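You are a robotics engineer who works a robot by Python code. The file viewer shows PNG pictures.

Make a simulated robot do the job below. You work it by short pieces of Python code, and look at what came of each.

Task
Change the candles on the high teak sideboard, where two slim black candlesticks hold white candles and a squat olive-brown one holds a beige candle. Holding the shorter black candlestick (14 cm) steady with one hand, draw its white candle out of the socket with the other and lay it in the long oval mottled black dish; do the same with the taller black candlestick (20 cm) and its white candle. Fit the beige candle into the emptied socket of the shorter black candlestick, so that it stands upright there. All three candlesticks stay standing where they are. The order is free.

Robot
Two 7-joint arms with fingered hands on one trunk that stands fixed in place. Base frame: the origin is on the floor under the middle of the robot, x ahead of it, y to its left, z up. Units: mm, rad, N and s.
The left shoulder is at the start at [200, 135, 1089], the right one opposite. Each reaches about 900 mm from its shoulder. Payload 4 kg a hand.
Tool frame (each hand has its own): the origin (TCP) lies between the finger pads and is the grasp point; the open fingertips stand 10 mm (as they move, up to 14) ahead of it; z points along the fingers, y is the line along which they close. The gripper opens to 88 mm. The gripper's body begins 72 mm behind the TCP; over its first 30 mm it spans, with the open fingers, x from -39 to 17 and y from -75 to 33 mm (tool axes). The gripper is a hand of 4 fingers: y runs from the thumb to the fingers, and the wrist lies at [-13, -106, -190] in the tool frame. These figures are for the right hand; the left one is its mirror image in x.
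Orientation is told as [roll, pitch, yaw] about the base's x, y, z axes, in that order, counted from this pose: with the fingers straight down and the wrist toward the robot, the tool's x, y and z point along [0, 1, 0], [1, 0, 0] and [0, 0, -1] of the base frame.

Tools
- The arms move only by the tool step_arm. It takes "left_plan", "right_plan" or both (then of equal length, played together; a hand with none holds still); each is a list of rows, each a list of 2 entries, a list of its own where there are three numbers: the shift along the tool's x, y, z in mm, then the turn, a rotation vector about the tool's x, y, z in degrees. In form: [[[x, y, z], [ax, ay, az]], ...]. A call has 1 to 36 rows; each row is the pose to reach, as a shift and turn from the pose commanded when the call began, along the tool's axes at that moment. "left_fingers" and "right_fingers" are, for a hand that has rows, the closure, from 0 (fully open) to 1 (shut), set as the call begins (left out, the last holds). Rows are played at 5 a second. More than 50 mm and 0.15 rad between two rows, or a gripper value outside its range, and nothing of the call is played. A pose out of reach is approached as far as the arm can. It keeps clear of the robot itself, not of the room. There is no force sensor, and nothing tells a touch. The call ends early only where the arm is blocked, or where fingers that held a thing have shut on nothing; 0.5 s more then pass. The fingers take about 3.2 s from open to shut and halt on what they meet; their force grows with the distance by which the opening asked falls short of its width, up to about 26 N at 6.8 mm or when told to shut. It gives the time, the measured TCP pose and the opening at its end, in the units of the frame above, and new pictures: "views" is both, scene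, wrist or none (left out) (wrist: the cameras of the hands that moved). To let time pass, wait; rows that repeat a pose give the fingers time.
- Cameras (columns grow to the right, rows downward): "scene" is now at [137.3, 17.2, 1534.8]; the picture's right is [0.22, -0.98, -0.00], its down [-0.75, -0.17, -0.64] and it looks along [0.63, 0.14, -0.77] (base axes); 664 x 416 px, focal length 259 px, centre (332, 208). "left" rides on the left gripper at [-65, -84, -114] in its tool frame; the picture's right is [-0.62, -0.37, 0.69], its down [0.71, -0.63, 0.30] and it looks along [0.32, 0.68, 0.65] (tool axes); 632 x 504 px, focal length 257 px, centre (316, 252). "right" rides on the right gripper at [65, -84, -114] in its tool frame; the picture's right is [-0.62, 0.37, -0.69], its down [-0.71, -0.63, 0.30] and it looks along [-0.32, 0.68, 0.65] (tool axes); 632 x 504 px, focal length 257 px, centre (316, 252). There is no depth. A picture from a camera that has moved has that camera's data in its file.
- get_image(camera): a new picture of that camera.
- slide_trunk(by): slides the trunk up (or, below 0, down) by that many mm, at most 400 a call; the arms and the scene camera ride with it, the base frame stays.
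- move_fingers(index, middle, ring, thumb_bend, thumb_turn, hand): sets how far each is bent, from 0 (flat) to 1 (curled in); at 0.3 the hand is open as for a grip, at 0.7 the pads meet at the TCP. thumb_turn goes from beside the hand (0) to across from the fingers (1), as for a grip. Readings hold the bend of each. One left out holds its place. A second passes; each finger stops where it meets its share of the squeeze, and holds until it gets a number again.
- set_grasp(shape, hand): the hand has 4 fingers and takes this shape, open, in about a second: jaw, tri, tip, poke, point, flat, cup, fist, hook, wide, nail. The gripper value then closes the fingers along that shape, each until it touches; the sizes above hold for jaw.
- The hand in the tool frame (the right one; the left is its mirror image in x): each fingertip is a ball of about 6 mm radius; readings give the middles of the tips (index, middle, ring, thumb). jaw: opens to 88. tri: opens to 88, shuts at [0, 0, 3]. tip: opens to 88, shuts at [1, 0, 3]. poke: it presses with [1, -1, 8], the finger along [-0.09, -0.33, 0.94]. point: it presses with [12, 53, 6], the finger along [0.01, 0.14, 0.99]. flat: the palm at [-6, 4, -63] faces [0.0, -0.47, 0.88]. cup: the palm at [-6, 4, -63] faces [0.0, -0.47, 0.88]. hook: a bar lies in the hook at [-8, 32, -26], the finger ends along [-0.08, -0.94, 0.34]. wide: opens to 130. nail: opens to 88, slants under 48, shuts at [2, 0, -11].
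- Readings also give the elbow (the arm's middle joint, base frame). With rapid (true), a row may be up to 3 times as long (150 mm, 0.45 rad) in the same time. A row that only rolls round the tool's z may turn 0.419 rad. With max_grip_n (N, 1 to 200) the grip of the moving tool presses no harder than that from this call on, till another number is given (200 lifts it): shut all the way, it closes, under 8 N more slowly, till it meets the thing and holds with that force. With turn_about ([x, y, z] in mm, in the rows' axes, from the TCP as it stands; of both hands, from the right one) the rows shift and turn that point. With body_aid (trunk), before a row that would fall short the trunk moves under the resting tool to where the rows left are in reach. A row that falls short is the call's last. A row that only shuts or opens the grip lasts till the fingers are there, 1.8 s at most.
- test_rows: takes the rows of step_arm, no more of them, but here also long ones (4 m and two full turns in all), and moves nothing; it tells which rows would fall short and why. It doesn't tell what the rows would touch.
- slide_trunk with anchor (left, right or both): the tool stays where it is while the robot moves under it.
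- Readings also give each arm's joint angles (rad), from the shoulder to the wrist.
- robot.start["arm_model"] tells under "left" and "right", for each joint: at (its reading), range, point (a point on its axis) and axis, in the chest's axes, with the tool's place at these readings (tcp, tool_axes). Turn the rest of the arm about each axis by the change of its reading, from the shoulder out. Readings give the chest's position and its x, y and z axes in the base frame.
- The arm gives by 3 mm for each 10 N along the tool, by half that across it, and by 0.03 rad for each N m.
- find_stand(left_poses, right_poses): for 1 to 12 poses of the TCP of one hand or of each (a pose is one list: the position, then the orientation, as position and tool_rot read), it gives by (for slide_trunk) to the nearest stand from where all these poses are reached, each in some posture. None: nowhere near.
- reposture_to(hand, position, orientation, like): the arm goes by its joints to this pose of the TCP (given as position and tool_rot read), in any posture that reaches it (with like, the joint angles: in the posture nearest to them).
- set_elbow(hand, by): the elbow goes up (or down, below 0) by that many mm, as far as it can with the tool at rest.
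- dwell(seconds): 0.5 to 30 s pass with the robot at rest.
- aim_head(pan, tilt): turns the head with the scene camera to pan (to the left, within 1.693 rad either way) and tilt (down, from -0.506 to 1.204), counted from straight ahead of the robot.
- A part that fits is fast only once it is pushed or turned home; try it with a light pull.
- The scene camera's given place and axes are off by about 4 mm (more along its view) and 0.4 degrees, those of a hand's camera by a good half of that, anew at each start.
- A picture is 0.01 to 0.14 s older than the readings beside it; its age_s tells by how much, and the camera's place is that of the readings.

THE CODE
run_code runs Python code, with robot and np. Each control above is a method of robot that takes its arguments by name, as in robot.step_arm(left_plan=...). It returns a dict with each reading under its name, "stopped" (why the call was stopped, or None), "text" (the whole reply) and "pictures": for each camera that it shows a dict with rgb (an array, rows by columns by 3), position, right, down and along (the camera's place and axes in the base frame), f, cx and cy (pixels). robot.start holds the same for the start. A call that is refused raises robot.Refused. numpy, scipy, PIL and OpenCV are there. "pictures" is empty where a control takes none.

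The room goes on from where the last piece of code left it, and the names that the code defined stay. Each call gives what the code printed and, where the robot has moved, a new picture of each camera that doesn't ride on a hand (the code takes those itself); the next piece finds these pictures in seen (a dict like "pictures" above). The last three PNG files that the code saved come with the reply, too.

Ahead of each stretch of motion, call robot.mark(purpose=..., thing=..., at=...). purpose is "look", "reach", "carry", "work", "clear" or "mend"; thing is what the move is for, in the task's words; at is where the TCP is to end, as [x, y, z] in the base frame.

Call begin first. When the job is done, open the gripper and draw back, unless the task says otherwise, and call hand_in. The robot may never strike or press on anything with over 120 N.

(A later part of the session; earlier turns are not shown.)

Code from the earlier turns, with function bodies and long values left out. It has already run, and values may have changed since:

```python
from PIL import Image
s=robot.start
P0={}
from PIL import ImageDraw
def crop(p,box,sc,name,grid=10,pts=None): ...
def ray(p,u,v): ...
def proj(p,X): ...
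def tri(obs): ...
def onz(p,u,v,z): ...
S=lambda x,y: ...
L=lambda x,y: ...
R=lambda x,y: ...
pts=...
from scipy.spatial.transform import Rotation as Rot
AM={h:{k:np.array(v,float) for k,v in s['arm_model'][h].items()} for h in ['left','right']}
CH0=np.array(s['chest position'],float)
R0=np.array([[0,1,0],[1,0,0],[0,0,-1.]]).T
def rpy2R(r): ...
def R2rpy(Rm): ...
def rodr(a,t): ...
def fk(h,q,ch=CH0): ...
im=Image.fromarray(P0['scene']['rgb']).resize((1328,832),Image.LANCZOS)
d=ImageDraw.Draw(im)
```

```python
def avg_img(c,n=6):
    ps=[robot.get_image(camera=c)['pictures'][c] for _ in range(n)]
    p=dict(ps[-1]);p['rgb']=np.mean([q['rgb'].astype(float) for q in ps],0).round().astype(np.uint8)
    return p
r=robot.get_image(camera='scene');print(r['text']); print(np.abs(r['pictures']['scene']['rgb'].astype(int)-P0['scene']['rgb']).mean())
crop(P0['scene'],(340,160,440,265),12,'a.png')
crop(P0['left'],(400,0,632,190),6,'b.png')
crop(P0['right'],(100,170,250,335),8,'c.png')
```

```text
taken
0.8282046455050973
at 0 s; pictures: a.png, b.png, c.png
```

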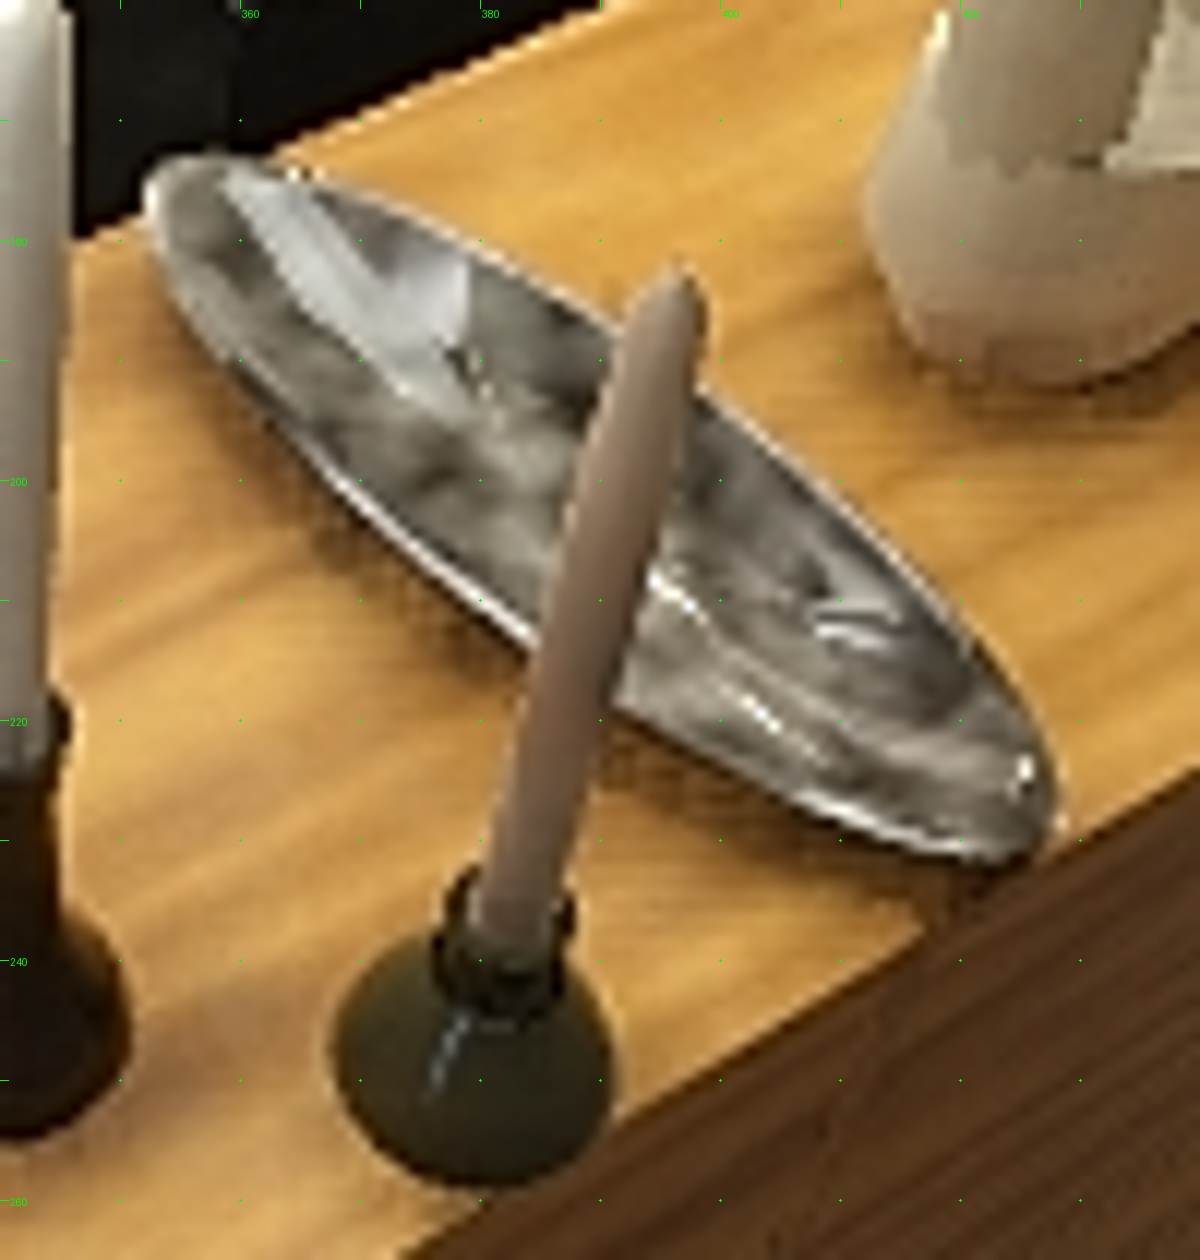

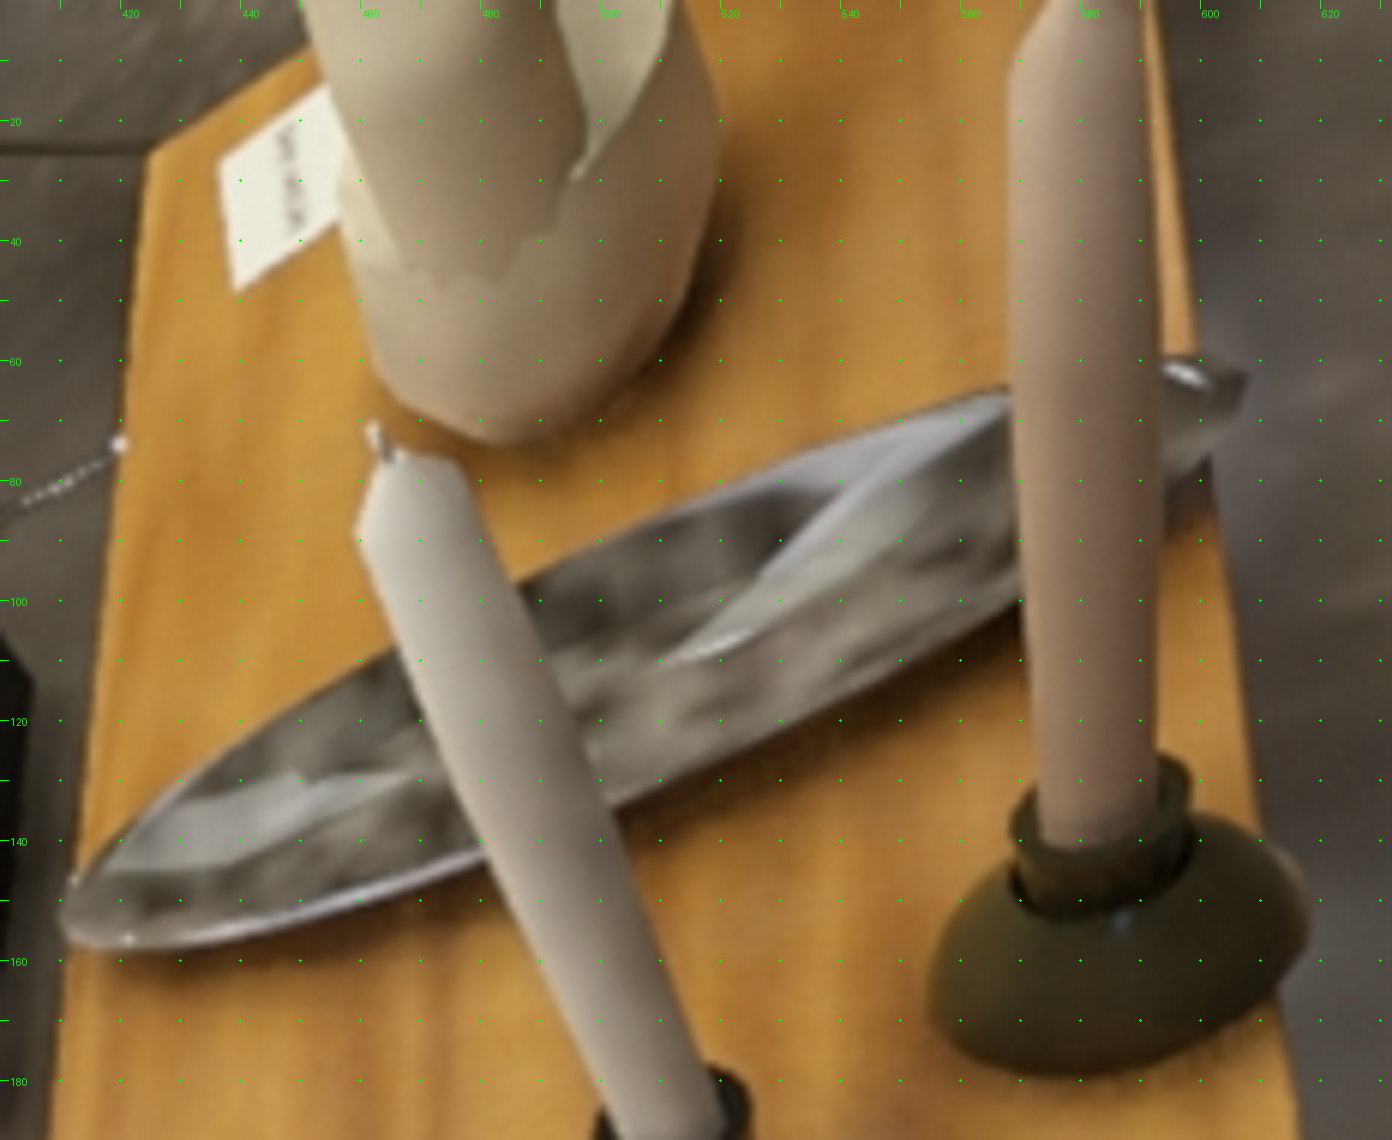

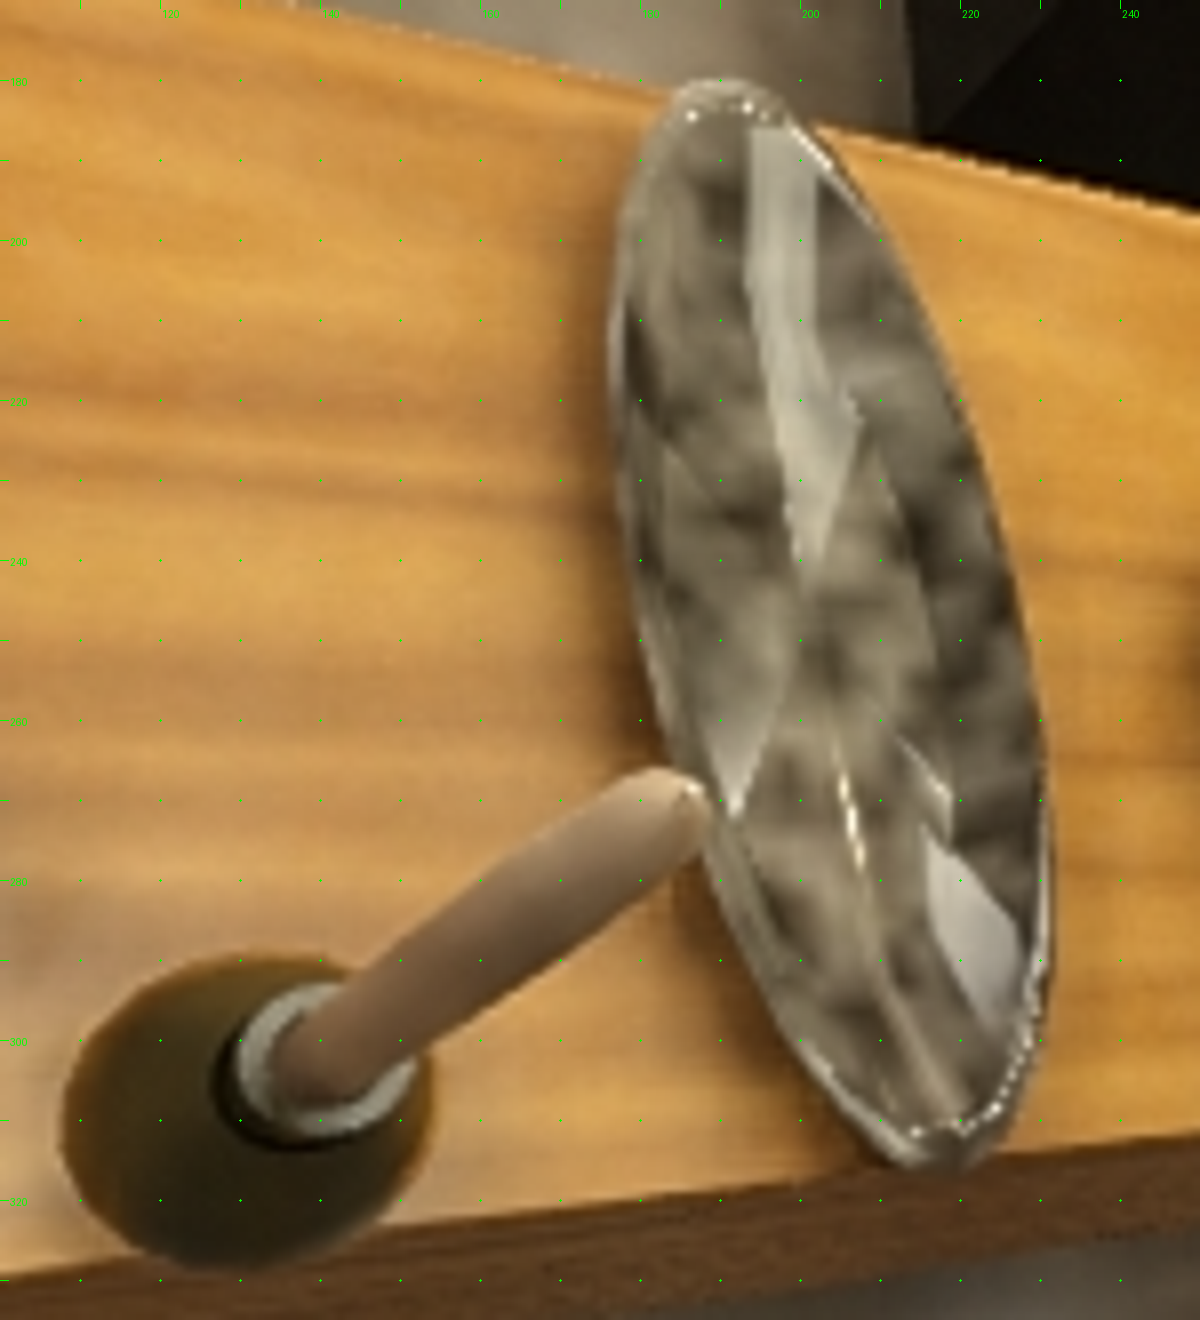

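```python
from scipy.optimize import least_squares
def corr(p,c):
    # c: 3 shift (camera axes, mm), 3 rot (camera axes, deg)
    M=np.stack([p['right'],p['down'],p['along']],1)
    M2=M@Rot.from_rotvec(np.radians(c[3:6])).as_matrix()
    q=dict(p);q['position']=p['position']+M@c[:3];q['right'],q['down'],q['along']=M2.T
    return q
cv=lambda l,x0,y0,k:[(x0+x/k,y0+y/k) for x,y in l]
rim={'scene':cv([(143,195),(200,155),(330,182),(480,245),(600,318),(760,430),(900,555),(1010,675),(1058,790),(1030,852),(940,862),(800,812),(650,730),(500,635),(350,510),(240,390),(170,285)],340,160,12),
'left':cv([(60,915),(110,840),(230,745),(380,655),(560,560),(700,495),(860,428),(1000,387),(1190,354),(1247,378),(1205,452),(1000,612),(800,722),(630,800),(460,870),(300,922),(140,950)],400,0,6),
'right':cv([(725,79),(800,115),(880,222),(950,370),(1005,540),(1045,750),(1056,900),(1040,1060),(1000,1145),(935,1170),(880,1148),(790,1040),(720,890),(650,690),(618,520),(608,350),(622,200),(665,105)],100,170,8)}
sil={'beige':{'scene':cv([(570,500),(525,700),(487,870),(672,500),(612,700),(567,860)],340,160,12),
 'left':cv([(1008,150),(1011,350),(1020,580),(1034,770),(1152,200),(1162,420),(1162,600),(1158,740)],400,0,6),
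 'right':cv([(360,975),(450,900),(530,840),(430,1050),(520,985),(620,912)],100,170,8)},
'short':{'scene':cv([(647,450),(645,560),(641,690),(696,450),(692,560),(686,690)],230,100,6),
 'left':cv([(772,495),(825,615),(875,720),(842,425),(898,560),(945,695)],280,0,4),
 'right':cv([(314,620),(305,700),(297,770),(440,625),(420,700),(402,770)],0,80,5)},
'tall':{'scene':cv([(281,240),(298,340),(314,440),(326,230),(345,335),(361,440)],230,100,6),
 'left':cv([(200,803),(300,868),(400,932),(232,748),(330,824),(430,897)],280,0,4)}}
def dishpts(d,t):
    cx,cy,yaw,a,b,z0,k,tl,n=d
    u=a*np.sign(np.cos(t))*np.abs(np.cos(t))**(2/n);v=b*np.sign(np.sin(t))*np.abs(np.sin(t))**(2/n)
    return np.stack([cx+u*np.cos(yaw)-v*np.sin(yaw),cy+u*np.sin(yaw)+v*np.cos(yaw),z0+k*(u/a)**2+tl*u/a],1)
T=np.linspace(0,2*np.pi,400)
def pdist(poly,q):
    a=poly[:-1];b=poly[1:];ab=b-a;t=np.clip(((q-a)*ab).sum(1)/((ab*ab).sum(1)+1e-12),0,1)
    e=q-(a+ab*t[:,None]);dd=np.linalg.norm(e,axis=1);i=dd.argmin()
    return dd[i]*np.sign(ab[i,0]*e[i,1]-ab[i,1]*e[i,0])
def silres(p,uv,c0,ax,r):
    o,d=ray(p,*uv);n=np.cross(d,ax);n/=np.linalg.norm(n)
    return abs((c0-o)@n)-r
cams=['scene','left','right']
names=['short wick','short tip','short rim','tall tip','tall rim','beige tip','beige rim']
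def res(x):
    C={c:corr(P0[c],x[6*i:6*i+6]) for i,c in enumerate(cams)}
    out=list(x[:18]/np.array([3,3,5,.3,.3,.3]+[2,2,2.5,.17,.17,.17]*2))
    d=x[18:27];out.append(d[7]/2)
    for c in cams:
        poly=proj(C[c],dishpts(d,T))
        out+=[pdist(poly,np.array(q))/0.5 for q in rim[c]]
    ob={}
    for j,(k,z) in enumerate([('short',940),('tall',1000),('beige',880)]):
        y=x[27+5*j:32+5*j];c0=np.array([y[0],y[1],z]);ax=np.array([y[2],y[3],1]);ob[k]=(c0,ax)
        for c,l in sil[k].items(): out+=[silres(C[c],q,c0,ax,y[4])/0.7 for q in l]
    for j,k in enumerate(names):
        c0,ax=ob[k.split()[0]];X=c0+ax*(x[42+j]-c0[2])
        for p,u,v in pts[k]:
            c=[c for c in cams if P0[c] is p][0]
            out+=list((proj(C[c],X)-[u,v])/0.8)
    for p,u,v in pts['corner far left']:
        c=[c for c in cams if P0[c] is p][0]
        out+=list((proj(C[c],x[49:52])-[u,v])/0.6)
    return np.array(out)
x0=np.r_[np.zeros(18),790,-39,0.94,172,55,835,0,0,2, 584,93,0,0,11, 646,262,0,0,11, 599,-35,0,0,11, 1175,1167,943,1225,995,1097,882,582,443,798]
sol=least_squares(res,x0,x_scale='jac');x=sol.x
np.set_printoptions(precision=3)
print(np.sqrt(np.mean(sol.fun**2)));print(x[:18].reshape(3,6));print(x[18:27]);print(x[27:42].reshape(3,5));print(x[42:])
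sd=np.sqrt(np.diag(np.linalg.inv(sol.jac.T@sol.jac)));print(sd[18:])
CC={c:x[6*i:6*i+6].copy() for i,c in enumerate(cams)};DISH=x[18:27].copy()
```

```text
0.6493001138132998
[[-1.883 -3.464 -0.036 -0.023  0.04  -0.055]
 [ 0.69   0.138  0.714 -0.061 -0.102 -0.152]
 [ 0.084  1.279 -0.363 -0.097 -0.056  0.127]]
[799.125 -39.884   0.916 177.697  59.988 833.678   1.328   0.147   1.998]
[[584.406  93.531   0.001   0.006  10.074]
 [648.328 264.678  -0.01   -0.005  10.107]
 [599.736 -35.191   0.      0.005   9.874]]
[1176.594 1168.234  944.872 1225.459  993.57  1110.953  883.063  577.369  438.911  811.587]
[ 5.723  2.583  0.007  2.328  0.855  7.639  1.055  1.429  0.034  2.975  1.7    0.005  0.003  0.194  3.708  2.468  0.019  0.007  0.236  3.267  2.289  0.007
  0.004  0.19   2.986  3.065  5.744  3.639  5.356  4.357  6.662  6.095  6.858 14.022]
at 0 s; pictures: none, as the robot has not moved
```

```python
np.set_printoptions(precision=2)
SH=np.array([584.4,93.5]);TA=np.array([647.5,264.]);SQ=np.array([599.7,-35.2]);ZT=802.
DC=np.array([797.,-40]);DY=0.916;DU=np.array([np.cos(DY),np.sin(DY),0]);DV=np.array([np.sin(DY),-np.cos(DY),0])
def Rside(h,az,pitch=0):
    # az: azimuth of tool z (deg); index up; pitch: fingers down
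    a=np.radians(az);z=np.array([np.cos(a),np.sin(a),0]);x=np.array([0,0,1. if h=='right' else -1.]);y=np.cross(z,x)
    Rm=np.stack([x,y,z],1)
    return rodr(np.array([-np.sin(a),np.cos(a),0]),np.radians(pitch))@Rm
def Rdish(tilt=0):
    Rm=np.stack([DU,DV,[0,0,-1.]],1)
    return rodr(DU,np.radians(tilt))@Rm
def jac(h,q,ch):
    p,Rm,P,A=fk(h,q,ch)
    J=np.vstack([np.cross(A,p-P).T/300,A.T]);return p,Rm,P,A,J
def ik(h,pt,Rt,q,ch,it=60):
    q=np.array(q,float);rg=AM[h]['range']
    for _ in range(it):
        p,Rm,P,A,J=jac(h,q,ch)
        e=np.r_[(pt-p)/300,Rot.from_matrix(Rt@Rm.T).as_rotvec()]
        if np.linalg.norm(e)<2e-4: break
        dq=J.T@np.linalg.solve(J@J.T+1e-4*np.eye(6),e)
        dq*=min(1,0.3/np.abs(dq).max());q=np.clip(q+dq,rg[:,0],rg[:,1])
    return q,np.linalg.norm(e)
def family(h,pt,Rt,ch,q0=None,step=0.12,n=30):
    q,e=ik(h,pt,Rt,AM[h]['at'] if q0 is None else q0,ch,150)
    if e>2e-3: return []
    out=[q]
    for sg in (1,-1):
        qq=q.copy();nv=None;l=[]
        for _ in range(n):
            J=jac(h,qq,ch)[4];v=np.linalg.svd(J)[2][-1]
            if nv is None: v=v*sg*np.sign(v[2])
            elif v@nv<0: v=-v
            nv=v;q2,e=ik(h,pt,Rt,qq+step*v,ch,8)
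            rg=AM[h]['range']
            if e>2e-3 or (q2<=rg[:,0]+1e-6).any() or (q2>=rg[:,1]-1e-6).any(): break
            qq=q2;l.append(qq)
        out=out+l if sg==1 else l[::-1]+out
    return out
def seg(a,b,r,r2=None,ds=18):
    a=np.array(a,float);b=np.array(b,float);n=max(2,int(np.linalg.norm(b-a)/ds)+1)
    t=np.linspace(0,1,n)[:,None];return np.c_[a+(b-a)*t,r+((r2 if r2 else r)-r)*t]
HB=np.vstack([seg([-13,-106,-190],[-13,-55,-122],48,42),seg([-13,-45,-108],[-10,15,-80],34,30),seg([65,-84,-114],[62,-95,-128],22),seg([62,-90,-125],[15,-75,-135],18)])
HF=np.vstack([seg([x,40,-65],[x,53,-35],10,ds=8) for x in (8,-10,-29)]+[seg([x*1.1,53,-35],[x,50,2],9,7,ds=8) for x in (5,-9,-23)]+[seg([0,-28,-75],[0,-50,1],18,8,ds=8)])
def body(h,q,ch):
    p,Rm,P,A=fk(h,q,ch);mx=np.array([1 if h=='right' else -1,1,1])
    tw=lambda H:np.c_[(H[:,:3]*mx)@Rm.T+p,H[:,3]]
    arm=np.vstack([seg(P[1],P[3],60,55),seg(P[3],P[4],55,50),seg(P[4],P[5],50,48),seg(P[5]-A[5]*22,P[5]+A[5]*22,46)])
    return {'arm':arm,'hand':tw(HB),'fing':tw(HF),'base':seg(P[0],P[1],65)}
def dist(A,B): return (np.linalg.norm(A[:,None,:3]-B[None,:,:3],axis=2)-A[:,None,3]-B[None,:,3]).min()
V=lambda xy,z:np.array([xy[0],xy[1],z],float)
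OB={'shS':np.vstack([seg(V(SH,850),V(SH,930),20,18,8),seg(V(SH,815),V(SH,816),39)]),'shC':seg(V(SH,945),V(SH,1168),10,ds=6),
'taS':np.vstack([seg(V(TA,850),V(TA,990),20,18,8),seg(V(TA,815),V(TA,816),39)]),'taC':seg(V(TA,1000),V(TA,1228),10,ds=6),
'sqS':np.vstack([seg(V(SQ,860),V(SQ,870),18),seg(V(SQ,822),V(SQ,823),39)]),'sqC':seg(V(SQ,880),V(SQ,1103),10,ds=6),
'vase':np.vstack([seg([945,-190,850],[945,-190,900],75),seg([935,-170,900],[928,-169,1050],45),seg([975,-230,900],[965,-230,1050],45)])}
TC=np.array([[338,204],[581,442],[1270,-268],[1027,-506.]])
def tabled(B):
    e1=(TC[3]-TC[0]);L1=np.linalg.norm(e1);e1/=L1;e2=np.array([-e1[1],e1[0]]);L2=(TC[1]-TC[0])@e2
    u=(B[:,:2]-TC[0])@e1;v=(B[:,:2]-TC[0])@e2
    d=np.sqrt(np.maximum(0,np.maximum(-u,u-L1))**2+np.maximum(0,np.maximum(-v,v-L2))**2+np.maximum(0,B[:,2]-ZT)**2)
    return (d-B[:,3]).min()
def clear(h,q,ch,obs,own=()):
    b=body(h,q,ch);B=np.vstack([b['arm'],b['hand']]);BF=np.vstack([B,b['fing']])
    d={k:dist(B if k in own else BF,OB[k]) for k in obs};d['table']=tabled(B)
    for k in own: d.pop(k,None)
    k=min(d,key=d.get);return round(d[k]),k
def marg(h,q): rg=AM[h]['range'];return min((q-rg[:,0]).min(),(rg[:,1]-q).min())
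for dz in (0,110,220):
  ch=CH0+[0,0,dz]
  for h in ('left','right'):
    for tilt in (0,15):
      for off in (0,30):
        pt=V(DC,822)+DU*off*(1 if h=='right' else -1)
        F=family(h,pt,Rdish(tilt),ch,step=0.25,n=12)
        if not F: print(dz,h,tilt,off,'none');continue
        E=[fk(h,q,ch)[2][3] for q in F];i=int(np.argmax([e[2] for e in E]))
        cl=[clear(h,q,ch,['shS','taS','taC','sqS','sqC','vase']) for q in F];j=int(np.argmax([c[0] for c in cl]))
        print(dz,h,tilt,off,'top',E[i].round(),cl[i],'best',E[j].round(),cl[j],F[j], fk(h,F[j],ch)[2][5].round())
```

```text
0 left 0 0 top [ 518.   86. 1256.] (45, 'sqC') best [ 522.  111. 1253.] (52, 'sqC') [-0.05  1.    0.21  1.56  1.41  0.14 -1.91] [ 721.   34. 1012.]
0 left 0 30 top [ 506.   50. 1263.] (11, 'sqC') best [ 520.  113. 1257.] (36, 'sqC') [-0.04  0.99  0.3   1.62  1.96  0.06 -2.47] [ 702.   11. 1012.]
0 left 15 0 top [ 521.   55. 1238.] (34, 'sqC') best [ 536.  128. 1224.] (63, 'table') [ 0.03  1.1   0.45  1.33 -0.49  0.45 -0.12] [ 762.    2. 1033.]
0 left 15 30 top [ 513.   45. 1247.] (17, 'sqC') best [ 547.  183. 1183.] (60, 'taC') [ 0.22  1.24  0.91  1.4  -1.22  0.66  0.37] [ 744.  -21. 1033.]
0 right 0 0 top [ 510.  -53. 1258.] (-11, 'sqC') best [ 457.   95. 1200.] (31, 'sqC') [-0.81  1.19 -0.82  1.58  0.59  0.28  0.64] [ 705.   15. 1012.]
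0 right 0 30 top [ 515.  -44. 1243.] (2, 'sqC') best [ 454.  110. 1171.] (55, 'sqC') [-0.85  1.28 -0.93  1.46  0.72  0.41  0.61] [ 724.   38. 1012.]
0 right 15 0 top [ 519.  -76. 1251.] (10, 'sqC') best [ 541. -257. 1093.] (54, 'sqC') [ 0.44  1.54  1.37  1.43 -1.9   1.41  1.7 ] [ 747.  -18. 1033.]
0 right 15 30 top [ 521.  -48. 1234.] (13, 'sqC') best [ 550. -228. 1079.] (51, 'sqC') [ 0.36  1.58  1.42  1.31 -1.93  1.45  1.65] [ 765.    6. 1033.]
110 left 0 0 top [ 548.   76. 1280.] (50, 'sqC') best [ 552.  100. 1278.] (52, 'sqC') [-0.08  1.25  0.16  1.43  2.07  0.2  -2.59] [ 721.   35. 1012.]
110 left 0 30 top [ 543.   59. 1287.] (26, 'sqC') best [ 550.   92. 1283.] (36, 'sqC') [-0.1   1.24  0.21  1.49  2.46  0.19 -2.97] [ 702.   11. 1012.]
110 left 15 0 top [ 560.  150. 1235.] (63, 'table') best [ 560.  150. 1235.] (63, 'table') [ 0.1   1.39  0.63  1.21  2.15 -0.44 -2.98] [ 763.    2. 1033.]
110 left 15 30 top [ 542.   41. 1275.] (31, 'sqC') best [ 559.  133. 1246.] (57, 'sqC') [ 0.05  1.36  0.59  1.28 -1.05  0.39  0.29] [ 744.  -21. 1033.]
110 right 0 0 top [ 542.  -47. 1282.] (5, 'sqC') best [ 485.   86. 1235.] (33, 'sqC') [-0.73  1.39 -0.69  1.45  0.38  0.16  0.94] [ 705.   15. 1012.]
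110 right 0 30 top [ 542.  -35. 1267.] (19, 'sqC') best [ 477.   99. 1209.] (55, 'sqC') [-0.78  1.47 -0.8   1.33  0.6   0.29  0.82] [ 724.   38. 1012.]
110 right 15 0 top [ 547.  -68. 1280.] (28, 'sqC') best [ 545. -236. 1156.] (51, 'sqC') [ 0.38  1.65  1.18  1.32 -1.96  1.22  1.76] [ 747.  -18. 1033.]
110 right 15 30 top [ 545.  -43. 1262.] (32, 'sqC') best [ 551. -207. 1142.] (45, 'sqC') [ 0.3   1.7   1.25  1.19 -1.97  1.24  1.7 ] [ 765.    6. 1033.]
220 left 0 0 none
220 left 0 30 none
220 left 15 0 top [ 554.  147. 1230.] (63, 'table') best [ 554.  147. 1230.] (63, 'table') [ 0.11  1.72  0.78  0.94  1.91 -0.48 -3.  ] [ 763.    2. 1033.]
220 left 15 30 top [ 558.  115. 1257.] (54, 'sqC') best [ 549.  158. 1215.] (62, 'sqC') [ 0.15  1.78  0.96  1.02  1.57 -0.58 -2.8 ] [ 744.  -21. 1033.]
220 right 0 0 top [ 545.  -27. 1288.] (12, 'sqC') best [ 490.   73. 1243.] (30, 'sqC') [-0.69  1.67 -0.7   1.19  0.32  0.17  1.15] [ 705.   15. 1012.]
220 right 0 30 top [ 541.  -19. 1271.] (24, 'sqC') best [ 480.   77. 1218.] (48, 'sqC') [-0.73  1.76 -0.83  1.05  0.58  0.31  1.02] [ 724.   38. 1012.]
220 right 15 0 top [ 553.  -56. 1286.] (32, 'sqC') best [ 547. -188. 1219.] (40, 'sqC') [ 0.24  1.76  0.95  1.07 -1.91  0.96  1.78] [ 747.  -18. 1033.]
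220 right 15 30 top [ 550.  -50. 1265.] (34, 'sqC') best [ 538.  -13. 1259.] (34, 'sqC') [-0.38  1.61 -0.29  0.9  -0.1   0.44  1.16] [ 765.    6. 1033.]
at 0 s; pictures: none, as the robot has not moved
```

```python
import time
def seeds(h):
    sg=1 if h=='left' else -1
    return [np.array([0.3,0.2,0.8,2.2,-1.5,1.2,0.]),np.array([0.3,0.2,0.8,2.2,0.8,-1.2,0.]),np.array([0.3,0.2,0.8,2.2,1.5,1.2,0.]),np.array([0.3,0.2,0.8,2.2,-0.8,-1.2,0.])]
def survey(h,pt,Rt,ch,obs,own):
    out=[]
    for sd in seeds(h)[:2]:
        F=family(h,pt,Rt,ch,sd,step=0.4,n=8)
        for q in F:
            c=clear(h,q,ch,obs,own);out.append((min(marg(h,q),0.5),c,q))
    return out
ALL=list(OB)
t=time.time()
for dz in (-150,0,120):
  ch=CH0+[0,0,dz]
  for nm,h,pt,own,azs in [('L pull short','left',V(SH,1060),['shC'],(-30,-60,-90)),('L pull tall','left',V(TA,1110),['taC'],(-30,-60,-90)),('R hold short','right',V(SH,910),['shS'],(20,50,80)),('R hold tall','right',V(TA,940),['taS'],(20,50,80))]:
    for az in azs:
        o=survey(h,pt,Rside(h,az),ch,ALL,own)
        if not o: print(dz,nm,az,'none');continue
        b=max(o,key=lambda a:a[0]+min(a[1][0],40)/100)
        print(dz,nm,az,round(b[0],2),b[1],b[2],fk(h,b[2],ch)[2][3].round(),fk(h,b[2],ch)[2][5].round())
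print(time.time()-t)
```

```text
-150 L pull short -30 none
-150 L pull short -60 none
-150 L pull short -90 0.22 (63, 'taC') [ 0.    0.21 -0.53  2.35 -1.41 -1.59  2.2 ] [ 305.  154. 1285.] [ 478.  283. 1047.]
-150 L pull tall -30 0.14 (83, 'taS') [-0.7  -0.15 -1.15  2.43 -0.44 -0.8   1.74] [ 192.  186. 1297.] [ 430.  267. 1097.]
-150 L pull tall -60 0.41 (83, 'taS') [-0.22  0.33 -1.13  2.16 -1.16 -1.55  2.45] [ 335.  138. 1275.] [ 461.  375. 1097.]
-150 L pull tall -90 0.46 (83, 'taS') [ 1.03  0.45  0.37  1.75 -1.73 -1.52  2.54] [ 309.  290. 1248.] [ 542.  454. 1097.]
-150 R hold short 20 0.16 (39, 'shC') [-0.55  0.69  0.51  2.41  1.21 -1.83  1.36] [ 408.   14. 1196.] [370. 128. 897.]
-150 R hold short 50 none
-150 R hold short 80 none
-150 R hold tall 20 0.5 (56, 'taC') [-1.63  0.96 -0.8   1.76 -1.35  0.95 -2.18] [ 209.  177. 1123.] [433. 299. 927.]
-150 R hold tall 50 0.47 (54, 'shS') [-1.64  0.9  -0.93  2.1   0.76 -0.83  1.82] [ 210.  162. 1146.] [444. 187. 927.]
-150 R hold tall 80 0.4 (-10, 'shS') [ 0.35  1.54  1.51  2.16 -0.04 -1.07  0.08] [ 552. -223.  950.] [510.  95. 927.]
0 L pull short -30 none
0 L pull short -60 none
0 L pull short -90 0.17 (63, 'taC') [ 0.46  0.62 -0.03  2.4  -1.41 -1.57  1.69] [ 414.  244. 1360.] [ 478.  283. 1047.]
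0 L pull tall -30 none
0 L pull tall -60 0.29 (83, 'taS') [ 0.41  0.55 -0.39  2.27 -1.11 -1.6   1.97] [ 393.  235. 1379.] [ 461.  375. 1097.]
0 L pull tall -90 0.5 (83, 'taS') [ 1.08  0.74  0.43  1.86 -1.82 -1.39  2.2 ] [ 341.  364. 1332.] [ 542.  454. 1097.]
0 R hold short 20 0.33 (39, 'shC') [-1.03  1.1  -0.03  2.23  1.31 -1.59  1.77] [ 375.  155. 1218.] [370. 128. 897.]
0 R hold short 50 0.12 (32, 'sqS') [-0.87  1.17 -0.15  2.45 -2.53  1.89 -1.19] [ 428.  126. 1196.] [381.  16. 897.]
0 R hold short 80 0.17 (9, 'sqC') [ 0.84  1.73  0.92  2.4  -0.81 -0.98  0.35] [ 458. -377. 1009.] [447. -75. 897.]
0 R hold tall 20 0.5 (56, 'taC') [-1.64  1.36 -0.81  1.64 -1.16  0.86 -2.01] [ 203.  224. 1140.] [433. 299. 927.]
0 R hold tall 50 0.5 (54, 'shS') [-1.63  1.36 -0.87  1.99 -2.22  0.87 -1.05] [ 208.  223. 1142.] [444. 187. 927.]
0 R hold tall 80 0.5 (-10, 'shS') [-1.37  1.36 -0.87  2.05  0.25 -1.44  2.42] [ 298.  210. 1140.] [510.  96. 927.]
120 L pull short -30 none
120 L pull short -60 none
120 L pull short -90 0.29 (63, 'taC') [ 0.48  1.01 -0.01  2.28 -1.41 -1.6   1.43] [ 488.  285. 1369.] [ 478.  283. 1047.]
120 L pull tall -30 0.07 (66, 'shC') [-0.21  1.11 -0.76  2.5  -0.05 -1.94  2.22] [ 533.   89. 1345.] [ 430.  267. 1097.]
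120 L pull tall -60 0.35 (83, 'taS') [ 0.68  0.87 -0.07  2.22 -1.13 -1.59  1.65] [ 430.  326. 1414.] [ 461.  375. 1097.]
120 L pull tall -90 0.5 (83, 'taS') [ 0.93  0.99  0.23  1.81 -1.78 -1.45  1.96] [ 399.  386. 1378.] [ 542.  454. 1097.]
120 R hold short 20 0.5 (39, 'shC') [-1.4   1.52 -0.36  1.96 -1.59  1.2  -1.25] [ 276.  219. 1191.] [370. 128. 897.]
120 R hold short 50 0.37 (32, 'sqS') [-1.39  1.69 -0.48  2.15 -2.15  1.46 -0.74] [ 281.  210. 1134.] [381.  16. 897.]
120 R hold short 80 0.42 (9, 'sqC') [ 0.37  1.64  0.46  2.11 -0.97 -1.47  0.83] [ 539. -250. 1151.] [447. -75. 897.]
120 R hold tall 20 0.5 (56, 'taC') [-1.36  1.49 -0.4   1.41 -1.41  1.19 -1.86] [ 291.  216. 1204.] [433. 299. 927.]
120 R hold tall 50 0.5 (54, 'shS') [-1.34  1.47 -0.47  1.76 -2.16  1.2  -1.26] [ 300.  213. 1214.] [444. 187. 927.]
120 R hold tall 80 0.5 (-10, 'shS') [-0.29  1.43  0.38  1.82 -0.37 -1.51  1.19] [ 542.  -17. 1227.] [510.  96. 927.]
1.714428186416626
at 0 s; pictures: none, as the robot has not moved
```

```python
def survey(h,pt,Rt,ch,obs,own):
    out=[]
    for sd in [np.array([0.,0.7,0.,2.1,a,b,c]) for a,b,c in [(1.4,-1.5,-1.5),(-1.4,-1.5,1.5),(0,-1.5,0),(1.5,1.5,-1.5),(-1.5,1.5,1.5),(-1.5,1.5,-1.5)]]:
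        F=family(h,pt,Rt,ch,sd,step=0.3,n=8)
        for q in F:
            if abs(q[2])>1.6 or q[0]<-0.9: continue
            c=clear(h,q,ch,obs,own);out.append((min(marg(h,q),0.5),c,q))
    return out
t=time.time()
for dz in (-100,120):
  ch=CH0+[0,0,dz]
  for nm,h,pt,own,azs,pis in [('L pull short','left',V(SH,1070),['shC'],(-85,-100,-115),(0,)),
    ('R pull short','right',V(SH,1110),['shC'],(0,20,50,80,100),(0,)),
    ('R pull tall','right',V(TA,1130),['taC'],(40,70,100),(0,)),
    ('L pull beige','left',V(SQ,1020),['sqC'],(-60,-80,-100,-115),(0,)),
    ('R pull beige','right',V(SQ,1020),['sqC'],(80,100,120),(0,)),
    ('R hold short','right',V(SH,915),['shS'],(50,70,85),(0,25)),
    ('R hold tall','right',V(TA,965),['taS'],(50,65,80),(0,25)),
    ('R hold squat','right',V(SQ,860),['sqS'],(50,75,100),(10,35)),
    ]:
   for pi in pis:
    for az in azs:
        obs=[k for k in ALL if not (k=='shC' and 'short' not in nm)]
        o=survey(h,pt,Rside(h,az,pi),ch,obs,own)
        if not o: print(dz,nm,az,pi,'none');continue
        b=max(o,key=lambda a:a[0]+min(a[1][0],40)/100-0.05*abs(a[2][2]))
        print(dz,nm,az,pi,round(b[0],2),b[1],b[2],fk(h,b[2],ch)[2][3].round(),fk(h,b[2],ch)[2][5].round())
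print(time.time()-t)
r=robot.test_rows(left_plan=[[[0,50,0],[0,0,-30]]]);print(r)
```

```text
.]
-100 L pull short -115 0 0.5 (14, 'taC') [ 0.84  0.5   0.48  2.07 -1.86 -1.51  2.23] [ 348.  274. 1289.] [ 569.  310. 1057.]
-100 R pull short 0 0 0.29 (63, 'sqC') [-0.85  0.34  0.22  2.11 -1.51  1.72 -2.26] [ 295.  -14. 1317.] [ 395.  199. 1097.]
-100 R pull short 20 0 0.21 (53, 'sqC') [-0.84  0.18  0.17  2.35  1.34 -1.44  0.97] [ 261.  -57. 1337.] [ 370.  128. 1097.]
-100 R pull short 50 0 none
-100 R pull short 80 0 0.03 (10, 'sqC') [-0.26  0.04 -0.02  2.54 -0.59 -1.09  1.87] [ 250. -122. 1347.] [ 447.  -75. 1097.]
-100 R pull short 100 0 0.21 (-7, 'sqC') [-0.02  0.18  0.06  2.35  2.03  1.26 -1.03] [ 300. -131. 1337.] [ 513. -112. 1097.]
-100 R pull tall 40 0 0.5 (100, 'taS') [-0.87  0.39  0.15  1.94  1.09 -1.17  0.84] [ 305.   -1. 1309.] [ 434.  223. 1117.]
-100 R pull tall 70 0 0.46 (100, 'taS') [-0.74  0.28  0.    2.1   0.22 -0.83  1.42] [ 301.  -44. 1325.] [ 483.  122. 1117.]
-100 R pull tall 100 0 0.5 (34, 'sqC') [-0.49  0.37 -0.01  1.96 -0.81 -0.95  2.12] [ 347.  -58. 1311.] [ 576.   59. 1117.]
-100 L pull beige -60 0 none
-100 L pull beige -80 0 none
-100 L pull beige -100 0 0.21 (19, 'shS') [ 0.11  0.45  0.    2.36  1.92  1.45 -1.26] [ 389.  155. 1297.] [ 528.  170. 1007.]
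-100 L pull beige -115 0 0.4 (19, 'shS') [ 0.1   0.54 -0.02  2.16  1.66  1.54 -1.13] [ 415.  158. 1280.] [ 584.  182. 1007.]
-100 R pull beige 80 0 0.02 (109, 'sqS') [ 0.25  0.37 -0.01  2.55  2.12  1.46 -1.38] [ 360. -176. 1311.] [ 462. -204. 1007.]
-100 R pull beige 100 0 0.26 (109, 'sqS') [ 0.34  0.47  0.03  2.31 -1.43 -1.5   1.93] [ 386. -199. 1293.] [ 528. -240. 1007.]
-100 R pull beige 120 0 0.5 (109, 'sqS') [ 0.55  0.61  0.33  2.04 -1.8  -1.49  2.11] [ 408. -247. 1263.] [ 603. -252. 1007.]
-100 R hold short 50 0 none
-100 R hold short 70 0 none
-100 R hold short 85 0 0.04 (8, 'sqC') [-0.18  0.76  0.01  2.52  2.48  1.68 -1.66] [ 472.  -86. 1224.] [462. -86. 902.]
-100 R hold short 50 25 none
-100 R hold short 70 25 none
-100 R hold short 85 25 0.01 (11, 'sqC') [-0.23  0.46 -0.    2.56  2.55  1.12 -1.77] [ 387.  -91. 1296.] [463. -74. 984.]
-100 R hold tall 50 0 0.47 (39, 'taC') [-0.86  0.7   0.08  2.1   0.71 -1.34  1.31] [ 369.   64. 1240.] [444. 187. 952.]
-100 R hold tall 65 0 0.4 (34, 'shS') [-0.79  0.68 -0.01  2.17  0.31 -1.28  1.48] [ 379.   46. 1247.] [471. 137. 952.]
-100 R hold tall 80 0 0.41 (-5, 'shS') [-0.59  0.68  0.06  2.16 -0.12 -1.26  1.57] [ 411.    9. 1246.] [510.  96. 952.]
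-100 R hold tall 50 25 0.5 (32, 'taC') [-0.88  0.52  0.04  2.05  1.01 -0.87  0.78] [ 333.   30. 1282.] [ 452.  196. 1034.]
-100 R hold tall 65 25 0.44 (32, 'taC') [-0.79  0.49  0.01  2.12  0.51 -0.74  1.03] [ 342.    8. 1290.] [ 477.  148. 1034.]
-100 R hold tall 80 25 0.44 (32, 'taC') [-0.64  0.49  0.03  2.12 -0.05 -0.69  1.31] [ 361.  -14. 1290.] [ 512.  108. 1034.]
-100 R hold squat 50 10 none
-100 R hold squat 75 10 0.03 (30, 'sqC') [ 0.22  0.85  0.    2.54  2.28  1.59 -1.86] [ 488. -200. 1200.] [ 448. -190.  880.]
-100 R hold squat 100 10 0.31 (30, 'sqC') [ 0.32  0.85  0.01  2.25 -1.41 -1.42  1.5 ] [ 481. -227. 1199.] [ 528. -240.  881.]
-100 R hold squat 50 35 none
-100 R hold squat 75 35 none
-100 R hold squat 100 35 0.22 (26, 'sqC') [ 0.25  0.6   0.01  2.34  1.8   1.03 -1.76] [ 428. -193. 1265.] [ 524. -214.  958.]
120 L pull short -85 0 0.22 (65, 'taC') [ 0.5   0.98  0.02  2.35 -1.33 -1.6   1.38] [ 481.  289. 1378.] [ 462.  273. 1057.]
120 L pull short -100 0 0.39 (52, 'taC') [ 0.49  0.99  0.01  2.17 -1.59 -1.56  1.56] [ 483.  286. 1377.] [ 513.  299. 1057.]
120 L pull short -115 0 0.5 (14, 'taC') [ 0.56  1.02  0.13  1.98  1.28  1.5  -1.4 ] [ 480.  303. 1367.] [ 569.  310. 1057.]
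120 R pull short 0 0 0.29 (63, 'sqC') [-0.9   0.9   0.17  2.11  1.63 -1.71  1.43] [ 385.  107. 1405.] [ 395.  199. 1097.]
120 R pull short 20 0 0.21 (53, 'sqC') [-0.89  0.86  0.11  2.35 -1.87  1.67 -1.54] [ 383.   98. 1417.] [ 370.  128. 1097.]
120 R pull short 50 0 none
120 R pull short 80 0 0.03 (10, 'sqC') [-0.19  0.86  0.05  2.53 -0.54 -1.77  1.41] [ 492.  -77. 1416.] [ 447.  -75. 1097.]
120 R pull short 100 0 0.22 (-7, 'sqC') [-0.06  0.85  0.02  2.35 -1.03 -1.59  1.51] [ 495. -118. 1419.] [ 513. -112. 1097.]
120 R pull tall 40 0 0.49 (100, 'taS') [-0.82  0.89  0.21  1.98  0.89 -1.52  1.24] [ 400.   91. 1409.] [ 434.  223. 1117.]
120 R pull tall 70 0 0.42 (100, 'taS') [-0.72  0.83  0.02  2.14  0.16 -1.4   1.53] [ 417.   58. 1426.] [ 483.  122. 1117.]
120 R pull tall 100 0 0.5 (32, 'sqC') [-0.74  0.9  -0.33  1.99 -0.55 -1.47  1.93] [ 432.   62. 1405.] [ 576.   59. 1117.]
120 L pull beige -60 0 0.1 (48, 'shS') [ 0.27  1.33  0.44  2.46 -0.53 -1.89  0.9 ] [ 549.  215. 1264.] [ 413.   76. 1007.]
120 L pull beige -80 0 0.21 (39, 'shS') [ 0.11  1.17  0.11  2.36 -0.83 -1.76  1.22] [ 544.  169. 1316.] [ 462.  133. 1007.]
120 L pull beige -100 0 0.4 (19, 'shS') [ 0.16  1.13  0.05  2.16  1.91  1.58 -1.73] [ 538.  187. 1329.] [ 528.  170. 1007.]
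120 L pull beige -115 0 0.5 (19, 'shS') [ 0.2   1.14  0.09  1.98 -1.53 -1.49  1.59] [ 537.  200. 1325.] [ 584.  182. 1007.]
120 R pull beige 80 0 0.23 (109, 'sqS') [ 0.26  1.16  0.    2.33 -1.03 -1.75  1.27] [ 534. -222. 1321.] [ 462. -204. 1007.]
120 R pull beige 100 0 0.45 (109, 'sqS') [ 0.4   1.13  0.09  2.12 -1.45 -1.5   1.45] [ 517. -264. 1328.] [ 528. -240. 1007.]
120 R pull beige 120 0 0.5 (109, 'sqS') [ 0.36  1.16  0.09  1.87  1.36  1.51 -1.44] [ 524. -255. 1319.] [ 603. -252. 1007.]
120 R hold short 50 0 0.11 (34, 'sqS') [ 0.36  1.92  0.69  2.16  2.44  1.9  -2.69] [ 516. -230. 1059.] [381.  16. 902.]
120 R hold short 70 0 0.37 (16, 'sqC') [ 0.35  1.69  0.5   2.16 -0.83 -1.64  0.71] [ 539. -239. 1133.] [420. -49. 902.]
120 R hold short 85 0 0.47 (8, 'sqC') [ 0.26  1.55  0.35  2.09  2.16  1.52 -2.17] [ 553. -215. 1183.] [462. -86. 902.]
120 R hold short 50 25 0.22 (30, 'shC') [-0.68  1.25  0.02  2.34  0.48 -1.63  1.5 ] [ 474.   89. 1288.] [389.  26. 984.]
120 R hold short 70 25 0.21 (18, 'sqC') [-0.44  1.25 -0.02  2.35 -0.1  -1.69  1.27] [ 521.   14. 1286.] [424. -37. 984.]
120 R hold short 85 25 0.28 (11, 'sqC') [-0.25  1.23 -0.02  2.29 -0.52 -1.56  1.12] [ 541.  -48. 1295.] [463. -74. 984.]
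120 R hold tall 50 0 0.44 (39, 'taC') [-0.9   1.3   0.03  1.81  0.68 -1.56  1.53] [ 422.  145. 1271.] [444. 187. 952.]
120 R hold tall 65 0 0.42 (34, 'shS') [-0.84  1.29 -0.05  1.88  0.33 -1.58  1.63] [ 441.  129. 1273.] [471. 137. 952.]
120 R hold tall 80 0 0.5 (-5, 'shS') [-0.3   1.36  0.38  1.87 -0.34 -1.51  1.2 ] [ 540.  -17. 1252.] [510.  96. 952.]
120 R hold tall 50 25 0.5 (32, 'taC') [-0.84  1.09  0.09  1.92  0.76 -1.18  1.13] [ 421.  118. 1344.] [ 452.  196. 1034.]
120 R hold tall 65 25 0.5 (32, 'taC') [-0.75  1.07  0.05  1.99  0.36 -1.17  1.22] [ 443.   95. 1349.] [ 477.  148. 1034.]
120 R hold tall 80 25 0.5 (32, 'taC') [-0.64  1.07  0.03  1.99 -0.05 -1.15  1.28] [ 468.   65. 1350.] [ 512.  108. 1034.]
120 R hold squat 50 10 0.29 (30, 'sqC') [ 0.6   1.76  0.42  2.17 -0.73 -1.72  0.62] [ 496. -318. 1107.] [ 397. -112.  881.]
120 R hold squat 75 10 0.5 (30, 'sqC') [ 0.48  1.56  0.2   2.06 -1.03 -1.49  0.95] [ 523. -295. 1175.] [ 448. -190.  881.]
120 R hold squat 100 10 0.5 (30, 'sqC') [ 0.37  1.49  0.06  1.82 -1.42 -1.4   1.28] [ 539. -263. 1201.] [ 528. -240.  881.]
120 R hold squat 50 35 0.21 (26, 'sqC') [-0.2   1.36  0.    2.35  0.06 -1.67  1.21] [ 554.  -65. 1247.] [414. -92. 959.]
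120 R hold squat 75 35 0.3 (26, 'sqC') [ 0.13  1.32  0.01  2.26  2.54  1.44 -2.25] [ 556. -180. 1264.] [ 455. -165.  958.]
120 R hold squat 100 35 0.5 (26, 'sqC') [ 0.26  1.27  0.02  2.05 -1.17 -1.14  0.97] [ 544. -225. 1279.] [ 524. -214.  959.]
9.813614130020142
{'stopped': None, 'text': 'every row is in reach\nleft fingertips at the last pose, as now bent (base frame): [[541.0, 308.0, 1261.0], [535.0, 320.0, 1260.0], [528.0, 332.0, 1263.0], [453.0, 263.0, 1262.0]]', 'every row is in reach': '', 'left fingertips at the last pose, as now bent (base frame)': [[541.0, 308.0, 1261.0], [535.0, 320.0, 1260.0], [528.0, 332.0, 1263.0], [453.0, 263.0, 1262.0]], 'pictures': {}}
at 0 s; pictures: scene
```

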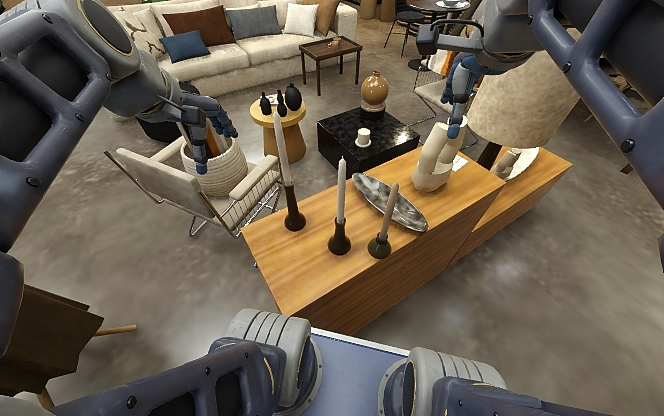

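```python
from scipy.interpolate import CubicSpline, make_interp_spline
from scipy.spatial.transform import RotationSpline
def resample(Ps,Rs,n=None,dmax=42,amax=0.125,ease=True):
    # dense path -> timed rows
    Ps=np.array(Ps);rr=Rot.from_matrix(np.array(Rs))
    ds=np.maximum(np.linalg.norm(np.diff(Ps,axis=0),axis=1)/dmax,(rr[1:]*rr[:-1].inv()).magnitude()/amax)+1e-9
    S_=np.r_[0,np.cumsum(ds)]
    if n is None: n=int(np.ceil(S_[-1]+(2 if ease else 0)))
    w=np.ones(n)
    if ease and n>=4: w[0]=.4;w[1]=.8;w[-1]=.3;w[-2]=.65
    u=np.cumsum(w)/w.sum()*S_[-1];out=[]
    for x in u:
        i=min(np.searchsorted(S_,x,'right')-1,len(ds)-1);f=(x-S_[i])/ds[i]
        out.append((Ps[i]+(Ps[i+1]-Ps[i])*f,(Rot.from_rotvec((rr[i+1]*rr[i].inv()).as_rotvec()*f)*rr[i]).as_matrix()))
    return out
def dense(W):
    Ps=np.array([w[0] for w in W],float);rr=Rot.from_matrix(np.array([w[1] for w in W]))
    ds=np.sqrt(np.linalg.norm(np.diff(Ps,axis=0),axis=1)**2+(200*(rr[1:]*rr[:-1].inv()).magnitude())**2)**0.8+1e-6
    t=np.r_[0,np.cumsum(ds)];tt=np.linspace(0,t[-1],80)
    from scipy.interpolate import PchipInterpolator as PI
    mid=rr[len(W)//2];rv=(rr*mid.inv()).as_rotvec()
    return PI(t,Ps)(tt),(Rot.from_rotvec(PI(t,rv)(tt))*mid).as_matrix()
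def path(W,**k): return resample(*dense(W),**k)
def sim(h,rows,q,ch):
    Q=[];E=[]
    for p,Rm in rows:
        q,e=ik(h,p,Rm,q,ch,10);Q.append(q);E.append(e)
    return Q,E
def report(h,rows,q,ch,obs,own=(),every=2):
    Q,E=sim(h,rows,q,ch)
    for i,(q,e) in enumerate(zip(Q,E)):
        if i%every==0 or i==len(Q)-1:
            P=fk(h,q,ch)[2];print(i,rows[i][0].round(),q,'m%.2f'%marg(h,q),'ERR' if e>3e-3 else '',clear(h,q,ch,obs,own),'el',P[3].round(),'wr',P[5].round())
    return Q
ch=CH0+[0,0,140]
qs={}
for h in AM:
    p,Rm,_,_=fk(h,AM[h]['at']);q=AM[h]['at']
    for dz in np.linspace(0,140,8): q,e=ik(h,p,Rm,q,CH0+[0,0,dz])
    qs[h]=q;print(h,q)
def pre(pt,Rm,d,ang=30): a=np.radians(ang);return pt-d*(Rm[:,1]*np.sin(a)+Rm[:,2]*np.cos(a))
RH1=Rside('right',70,5);pRH1=V(SH,905)
for q in family('right',pre(pRH1,RH1,65),RH1,ch,np.array([0.35,1.69,0.5,2.16,-0.83,-1.64,0.71]),step=0.3,n=5): print(q,fk('right',q,ch)[2][3].round())
qe,_=ik('right',pre(pRH1,RH1,65),RH1,np.array([0.35,1.69,0.5,2.16,-0.83,-1.64,0.71]),ch)
JW=np.array([qs['right'],[0.4,0.55,0.15,2.42,-1.0,-1.0,1.4],[0.55,1.25,0.25,2.42,-1.15,-1.65,1.25],qe])
QQ=CubicSpline([0,1.4,2.2,3],JW,bc_type='natural')(np.linspace(0,3,80))
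F=[fk('right',q,ch) for q in QQ]
rowsR=resample([f[0] for f in F],[f[1] for f in F]);print(len(rowsR))
QR=report('right',rowsR,qs['right'],ch,ALL)
```

```text
left [-0.06 -0.45 -0.68  2.42  0.18  0.56 -0.77]
right [ 0.03 -0.32  0.16  2.22 -0.06  0.6   0.18]
[ 0.06  1.64  0.18  2.25 -0.69 -2.    0.92] [ 557. -149. 1169.]
[ 0.22  1.67  0.27  2.25 -0.81 -1.87  0.77] [ 548. -205. 1156.]
[ 0.4   1.73  0.35  2.25 -0.91 -1.72  0.64] [ 529. -258. 1138.]
[ 0.57  1.8   0.43  2.25 -0.99 -1.56  0.52] [ 498. -307. 1115.]
[ 0.74  1.88  0.5   2.25 -1.05 -1.38  0.41] [ 457. -347. 1087.]
[ 0.92  1.98  0.55  2.25 -1.1  -1.2   0.31] [ 409. -376. 1057.]
23
0 [ 552.  -86. 1317.] [ 0.06 -0.3   0.17  2.23 -0.09  0.54  0.22] m0.33  (202, 'sqC') el [ 130. -125. 1584.] wr [ 440.  -96. 1504.]
2 [ 609. -114. 1289.] [ 0.23 -0.17  0.25  2.27 -0.2   0.23  0.44] m0.29  (176, 'sqC') el [ 178. -121. 1590.] wr [ 471. -120. 1457.]
4 [ 656. -123. 1244.] [-0.14  0.02 -0.2   2.33 -0.59 -0.16  0.93] m0.24  (131, 'sqC') el [ 244. -136. 1588.] wr [ 498. -153. 1391.]
6 [ 668. -110. 1201.] [-0.05  0.19 -0.21  2.37 -0.8  -0.51  1.23] m0.20  (90, 'sqC') el [ 304. -138. 1576.] wr [ 508. -180. 1331.]
8 [ 660.  -92. 1164.] [ 0.05  0.34 -0.18  2.39 -0.91 -0.8   1.38] m0.17  (53, 'sqC') el [ 356. -149. 1556.] wr [ 509. -200. 1278.]
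10 [ 643.  -73. 1135.] [ 0.13  0.5  -0.14  2.42 -0.99 -1.05  1.47] m0.15  (24, 'sqC') el [ 403. -168. 1527.] wr [ 503. -214. 1225.]
12 [ 621.  -58. 1113.] [ 0.22  0.67 -0.09  2.43 -1.05 -1.28  1.51] m0.14  (16, 'sqC') el [ 447. -192. 1488.] wr [ 490. -222. 1171.]
14 [ 599.  -48. 1096.] [ 0.29  0.87 -0.02  2.44 -1.09 -1.51  1.49] m0.13  (31, 'sqC') el [ 486. -221. 1435.] wr [ 470. -222. 1113.]
16 [ 579.  -41. 1074.] [ 0.35  1.11  0.06  2.43 -1.1  -1.75  1.4 ] m0.13  (10, 'sqC') el [ 519. -250. 1357.] wr [ 439. -206. 1048.]
18 [ 562.  -12. 1010.] [ 0.32  1.42  0.16  2.37 -0.99 -1.92  1.15] m0.08  (-13, 'sqC') el [ 546. -243. 1246.] wr [ 402. -155.  972.]
20 [546.  32. 942.] [ 0.21  1.59  0.21  2.29 -0.84 -1.94  0.93] m0.07  (2, 'sqC') el [ 554. -202. 1186.] wr [ 381. -110.  930.]
22 [535.  52. 910.] [ 0.15  1.66  0.23  2.25 -0.76 -1.93  0.83] m0.08  (18, 'sqS') el [ 553. -180. 1163.] wr [370. -91. 914.]
at 0 s; pictures: none, as the robot has not moved
```

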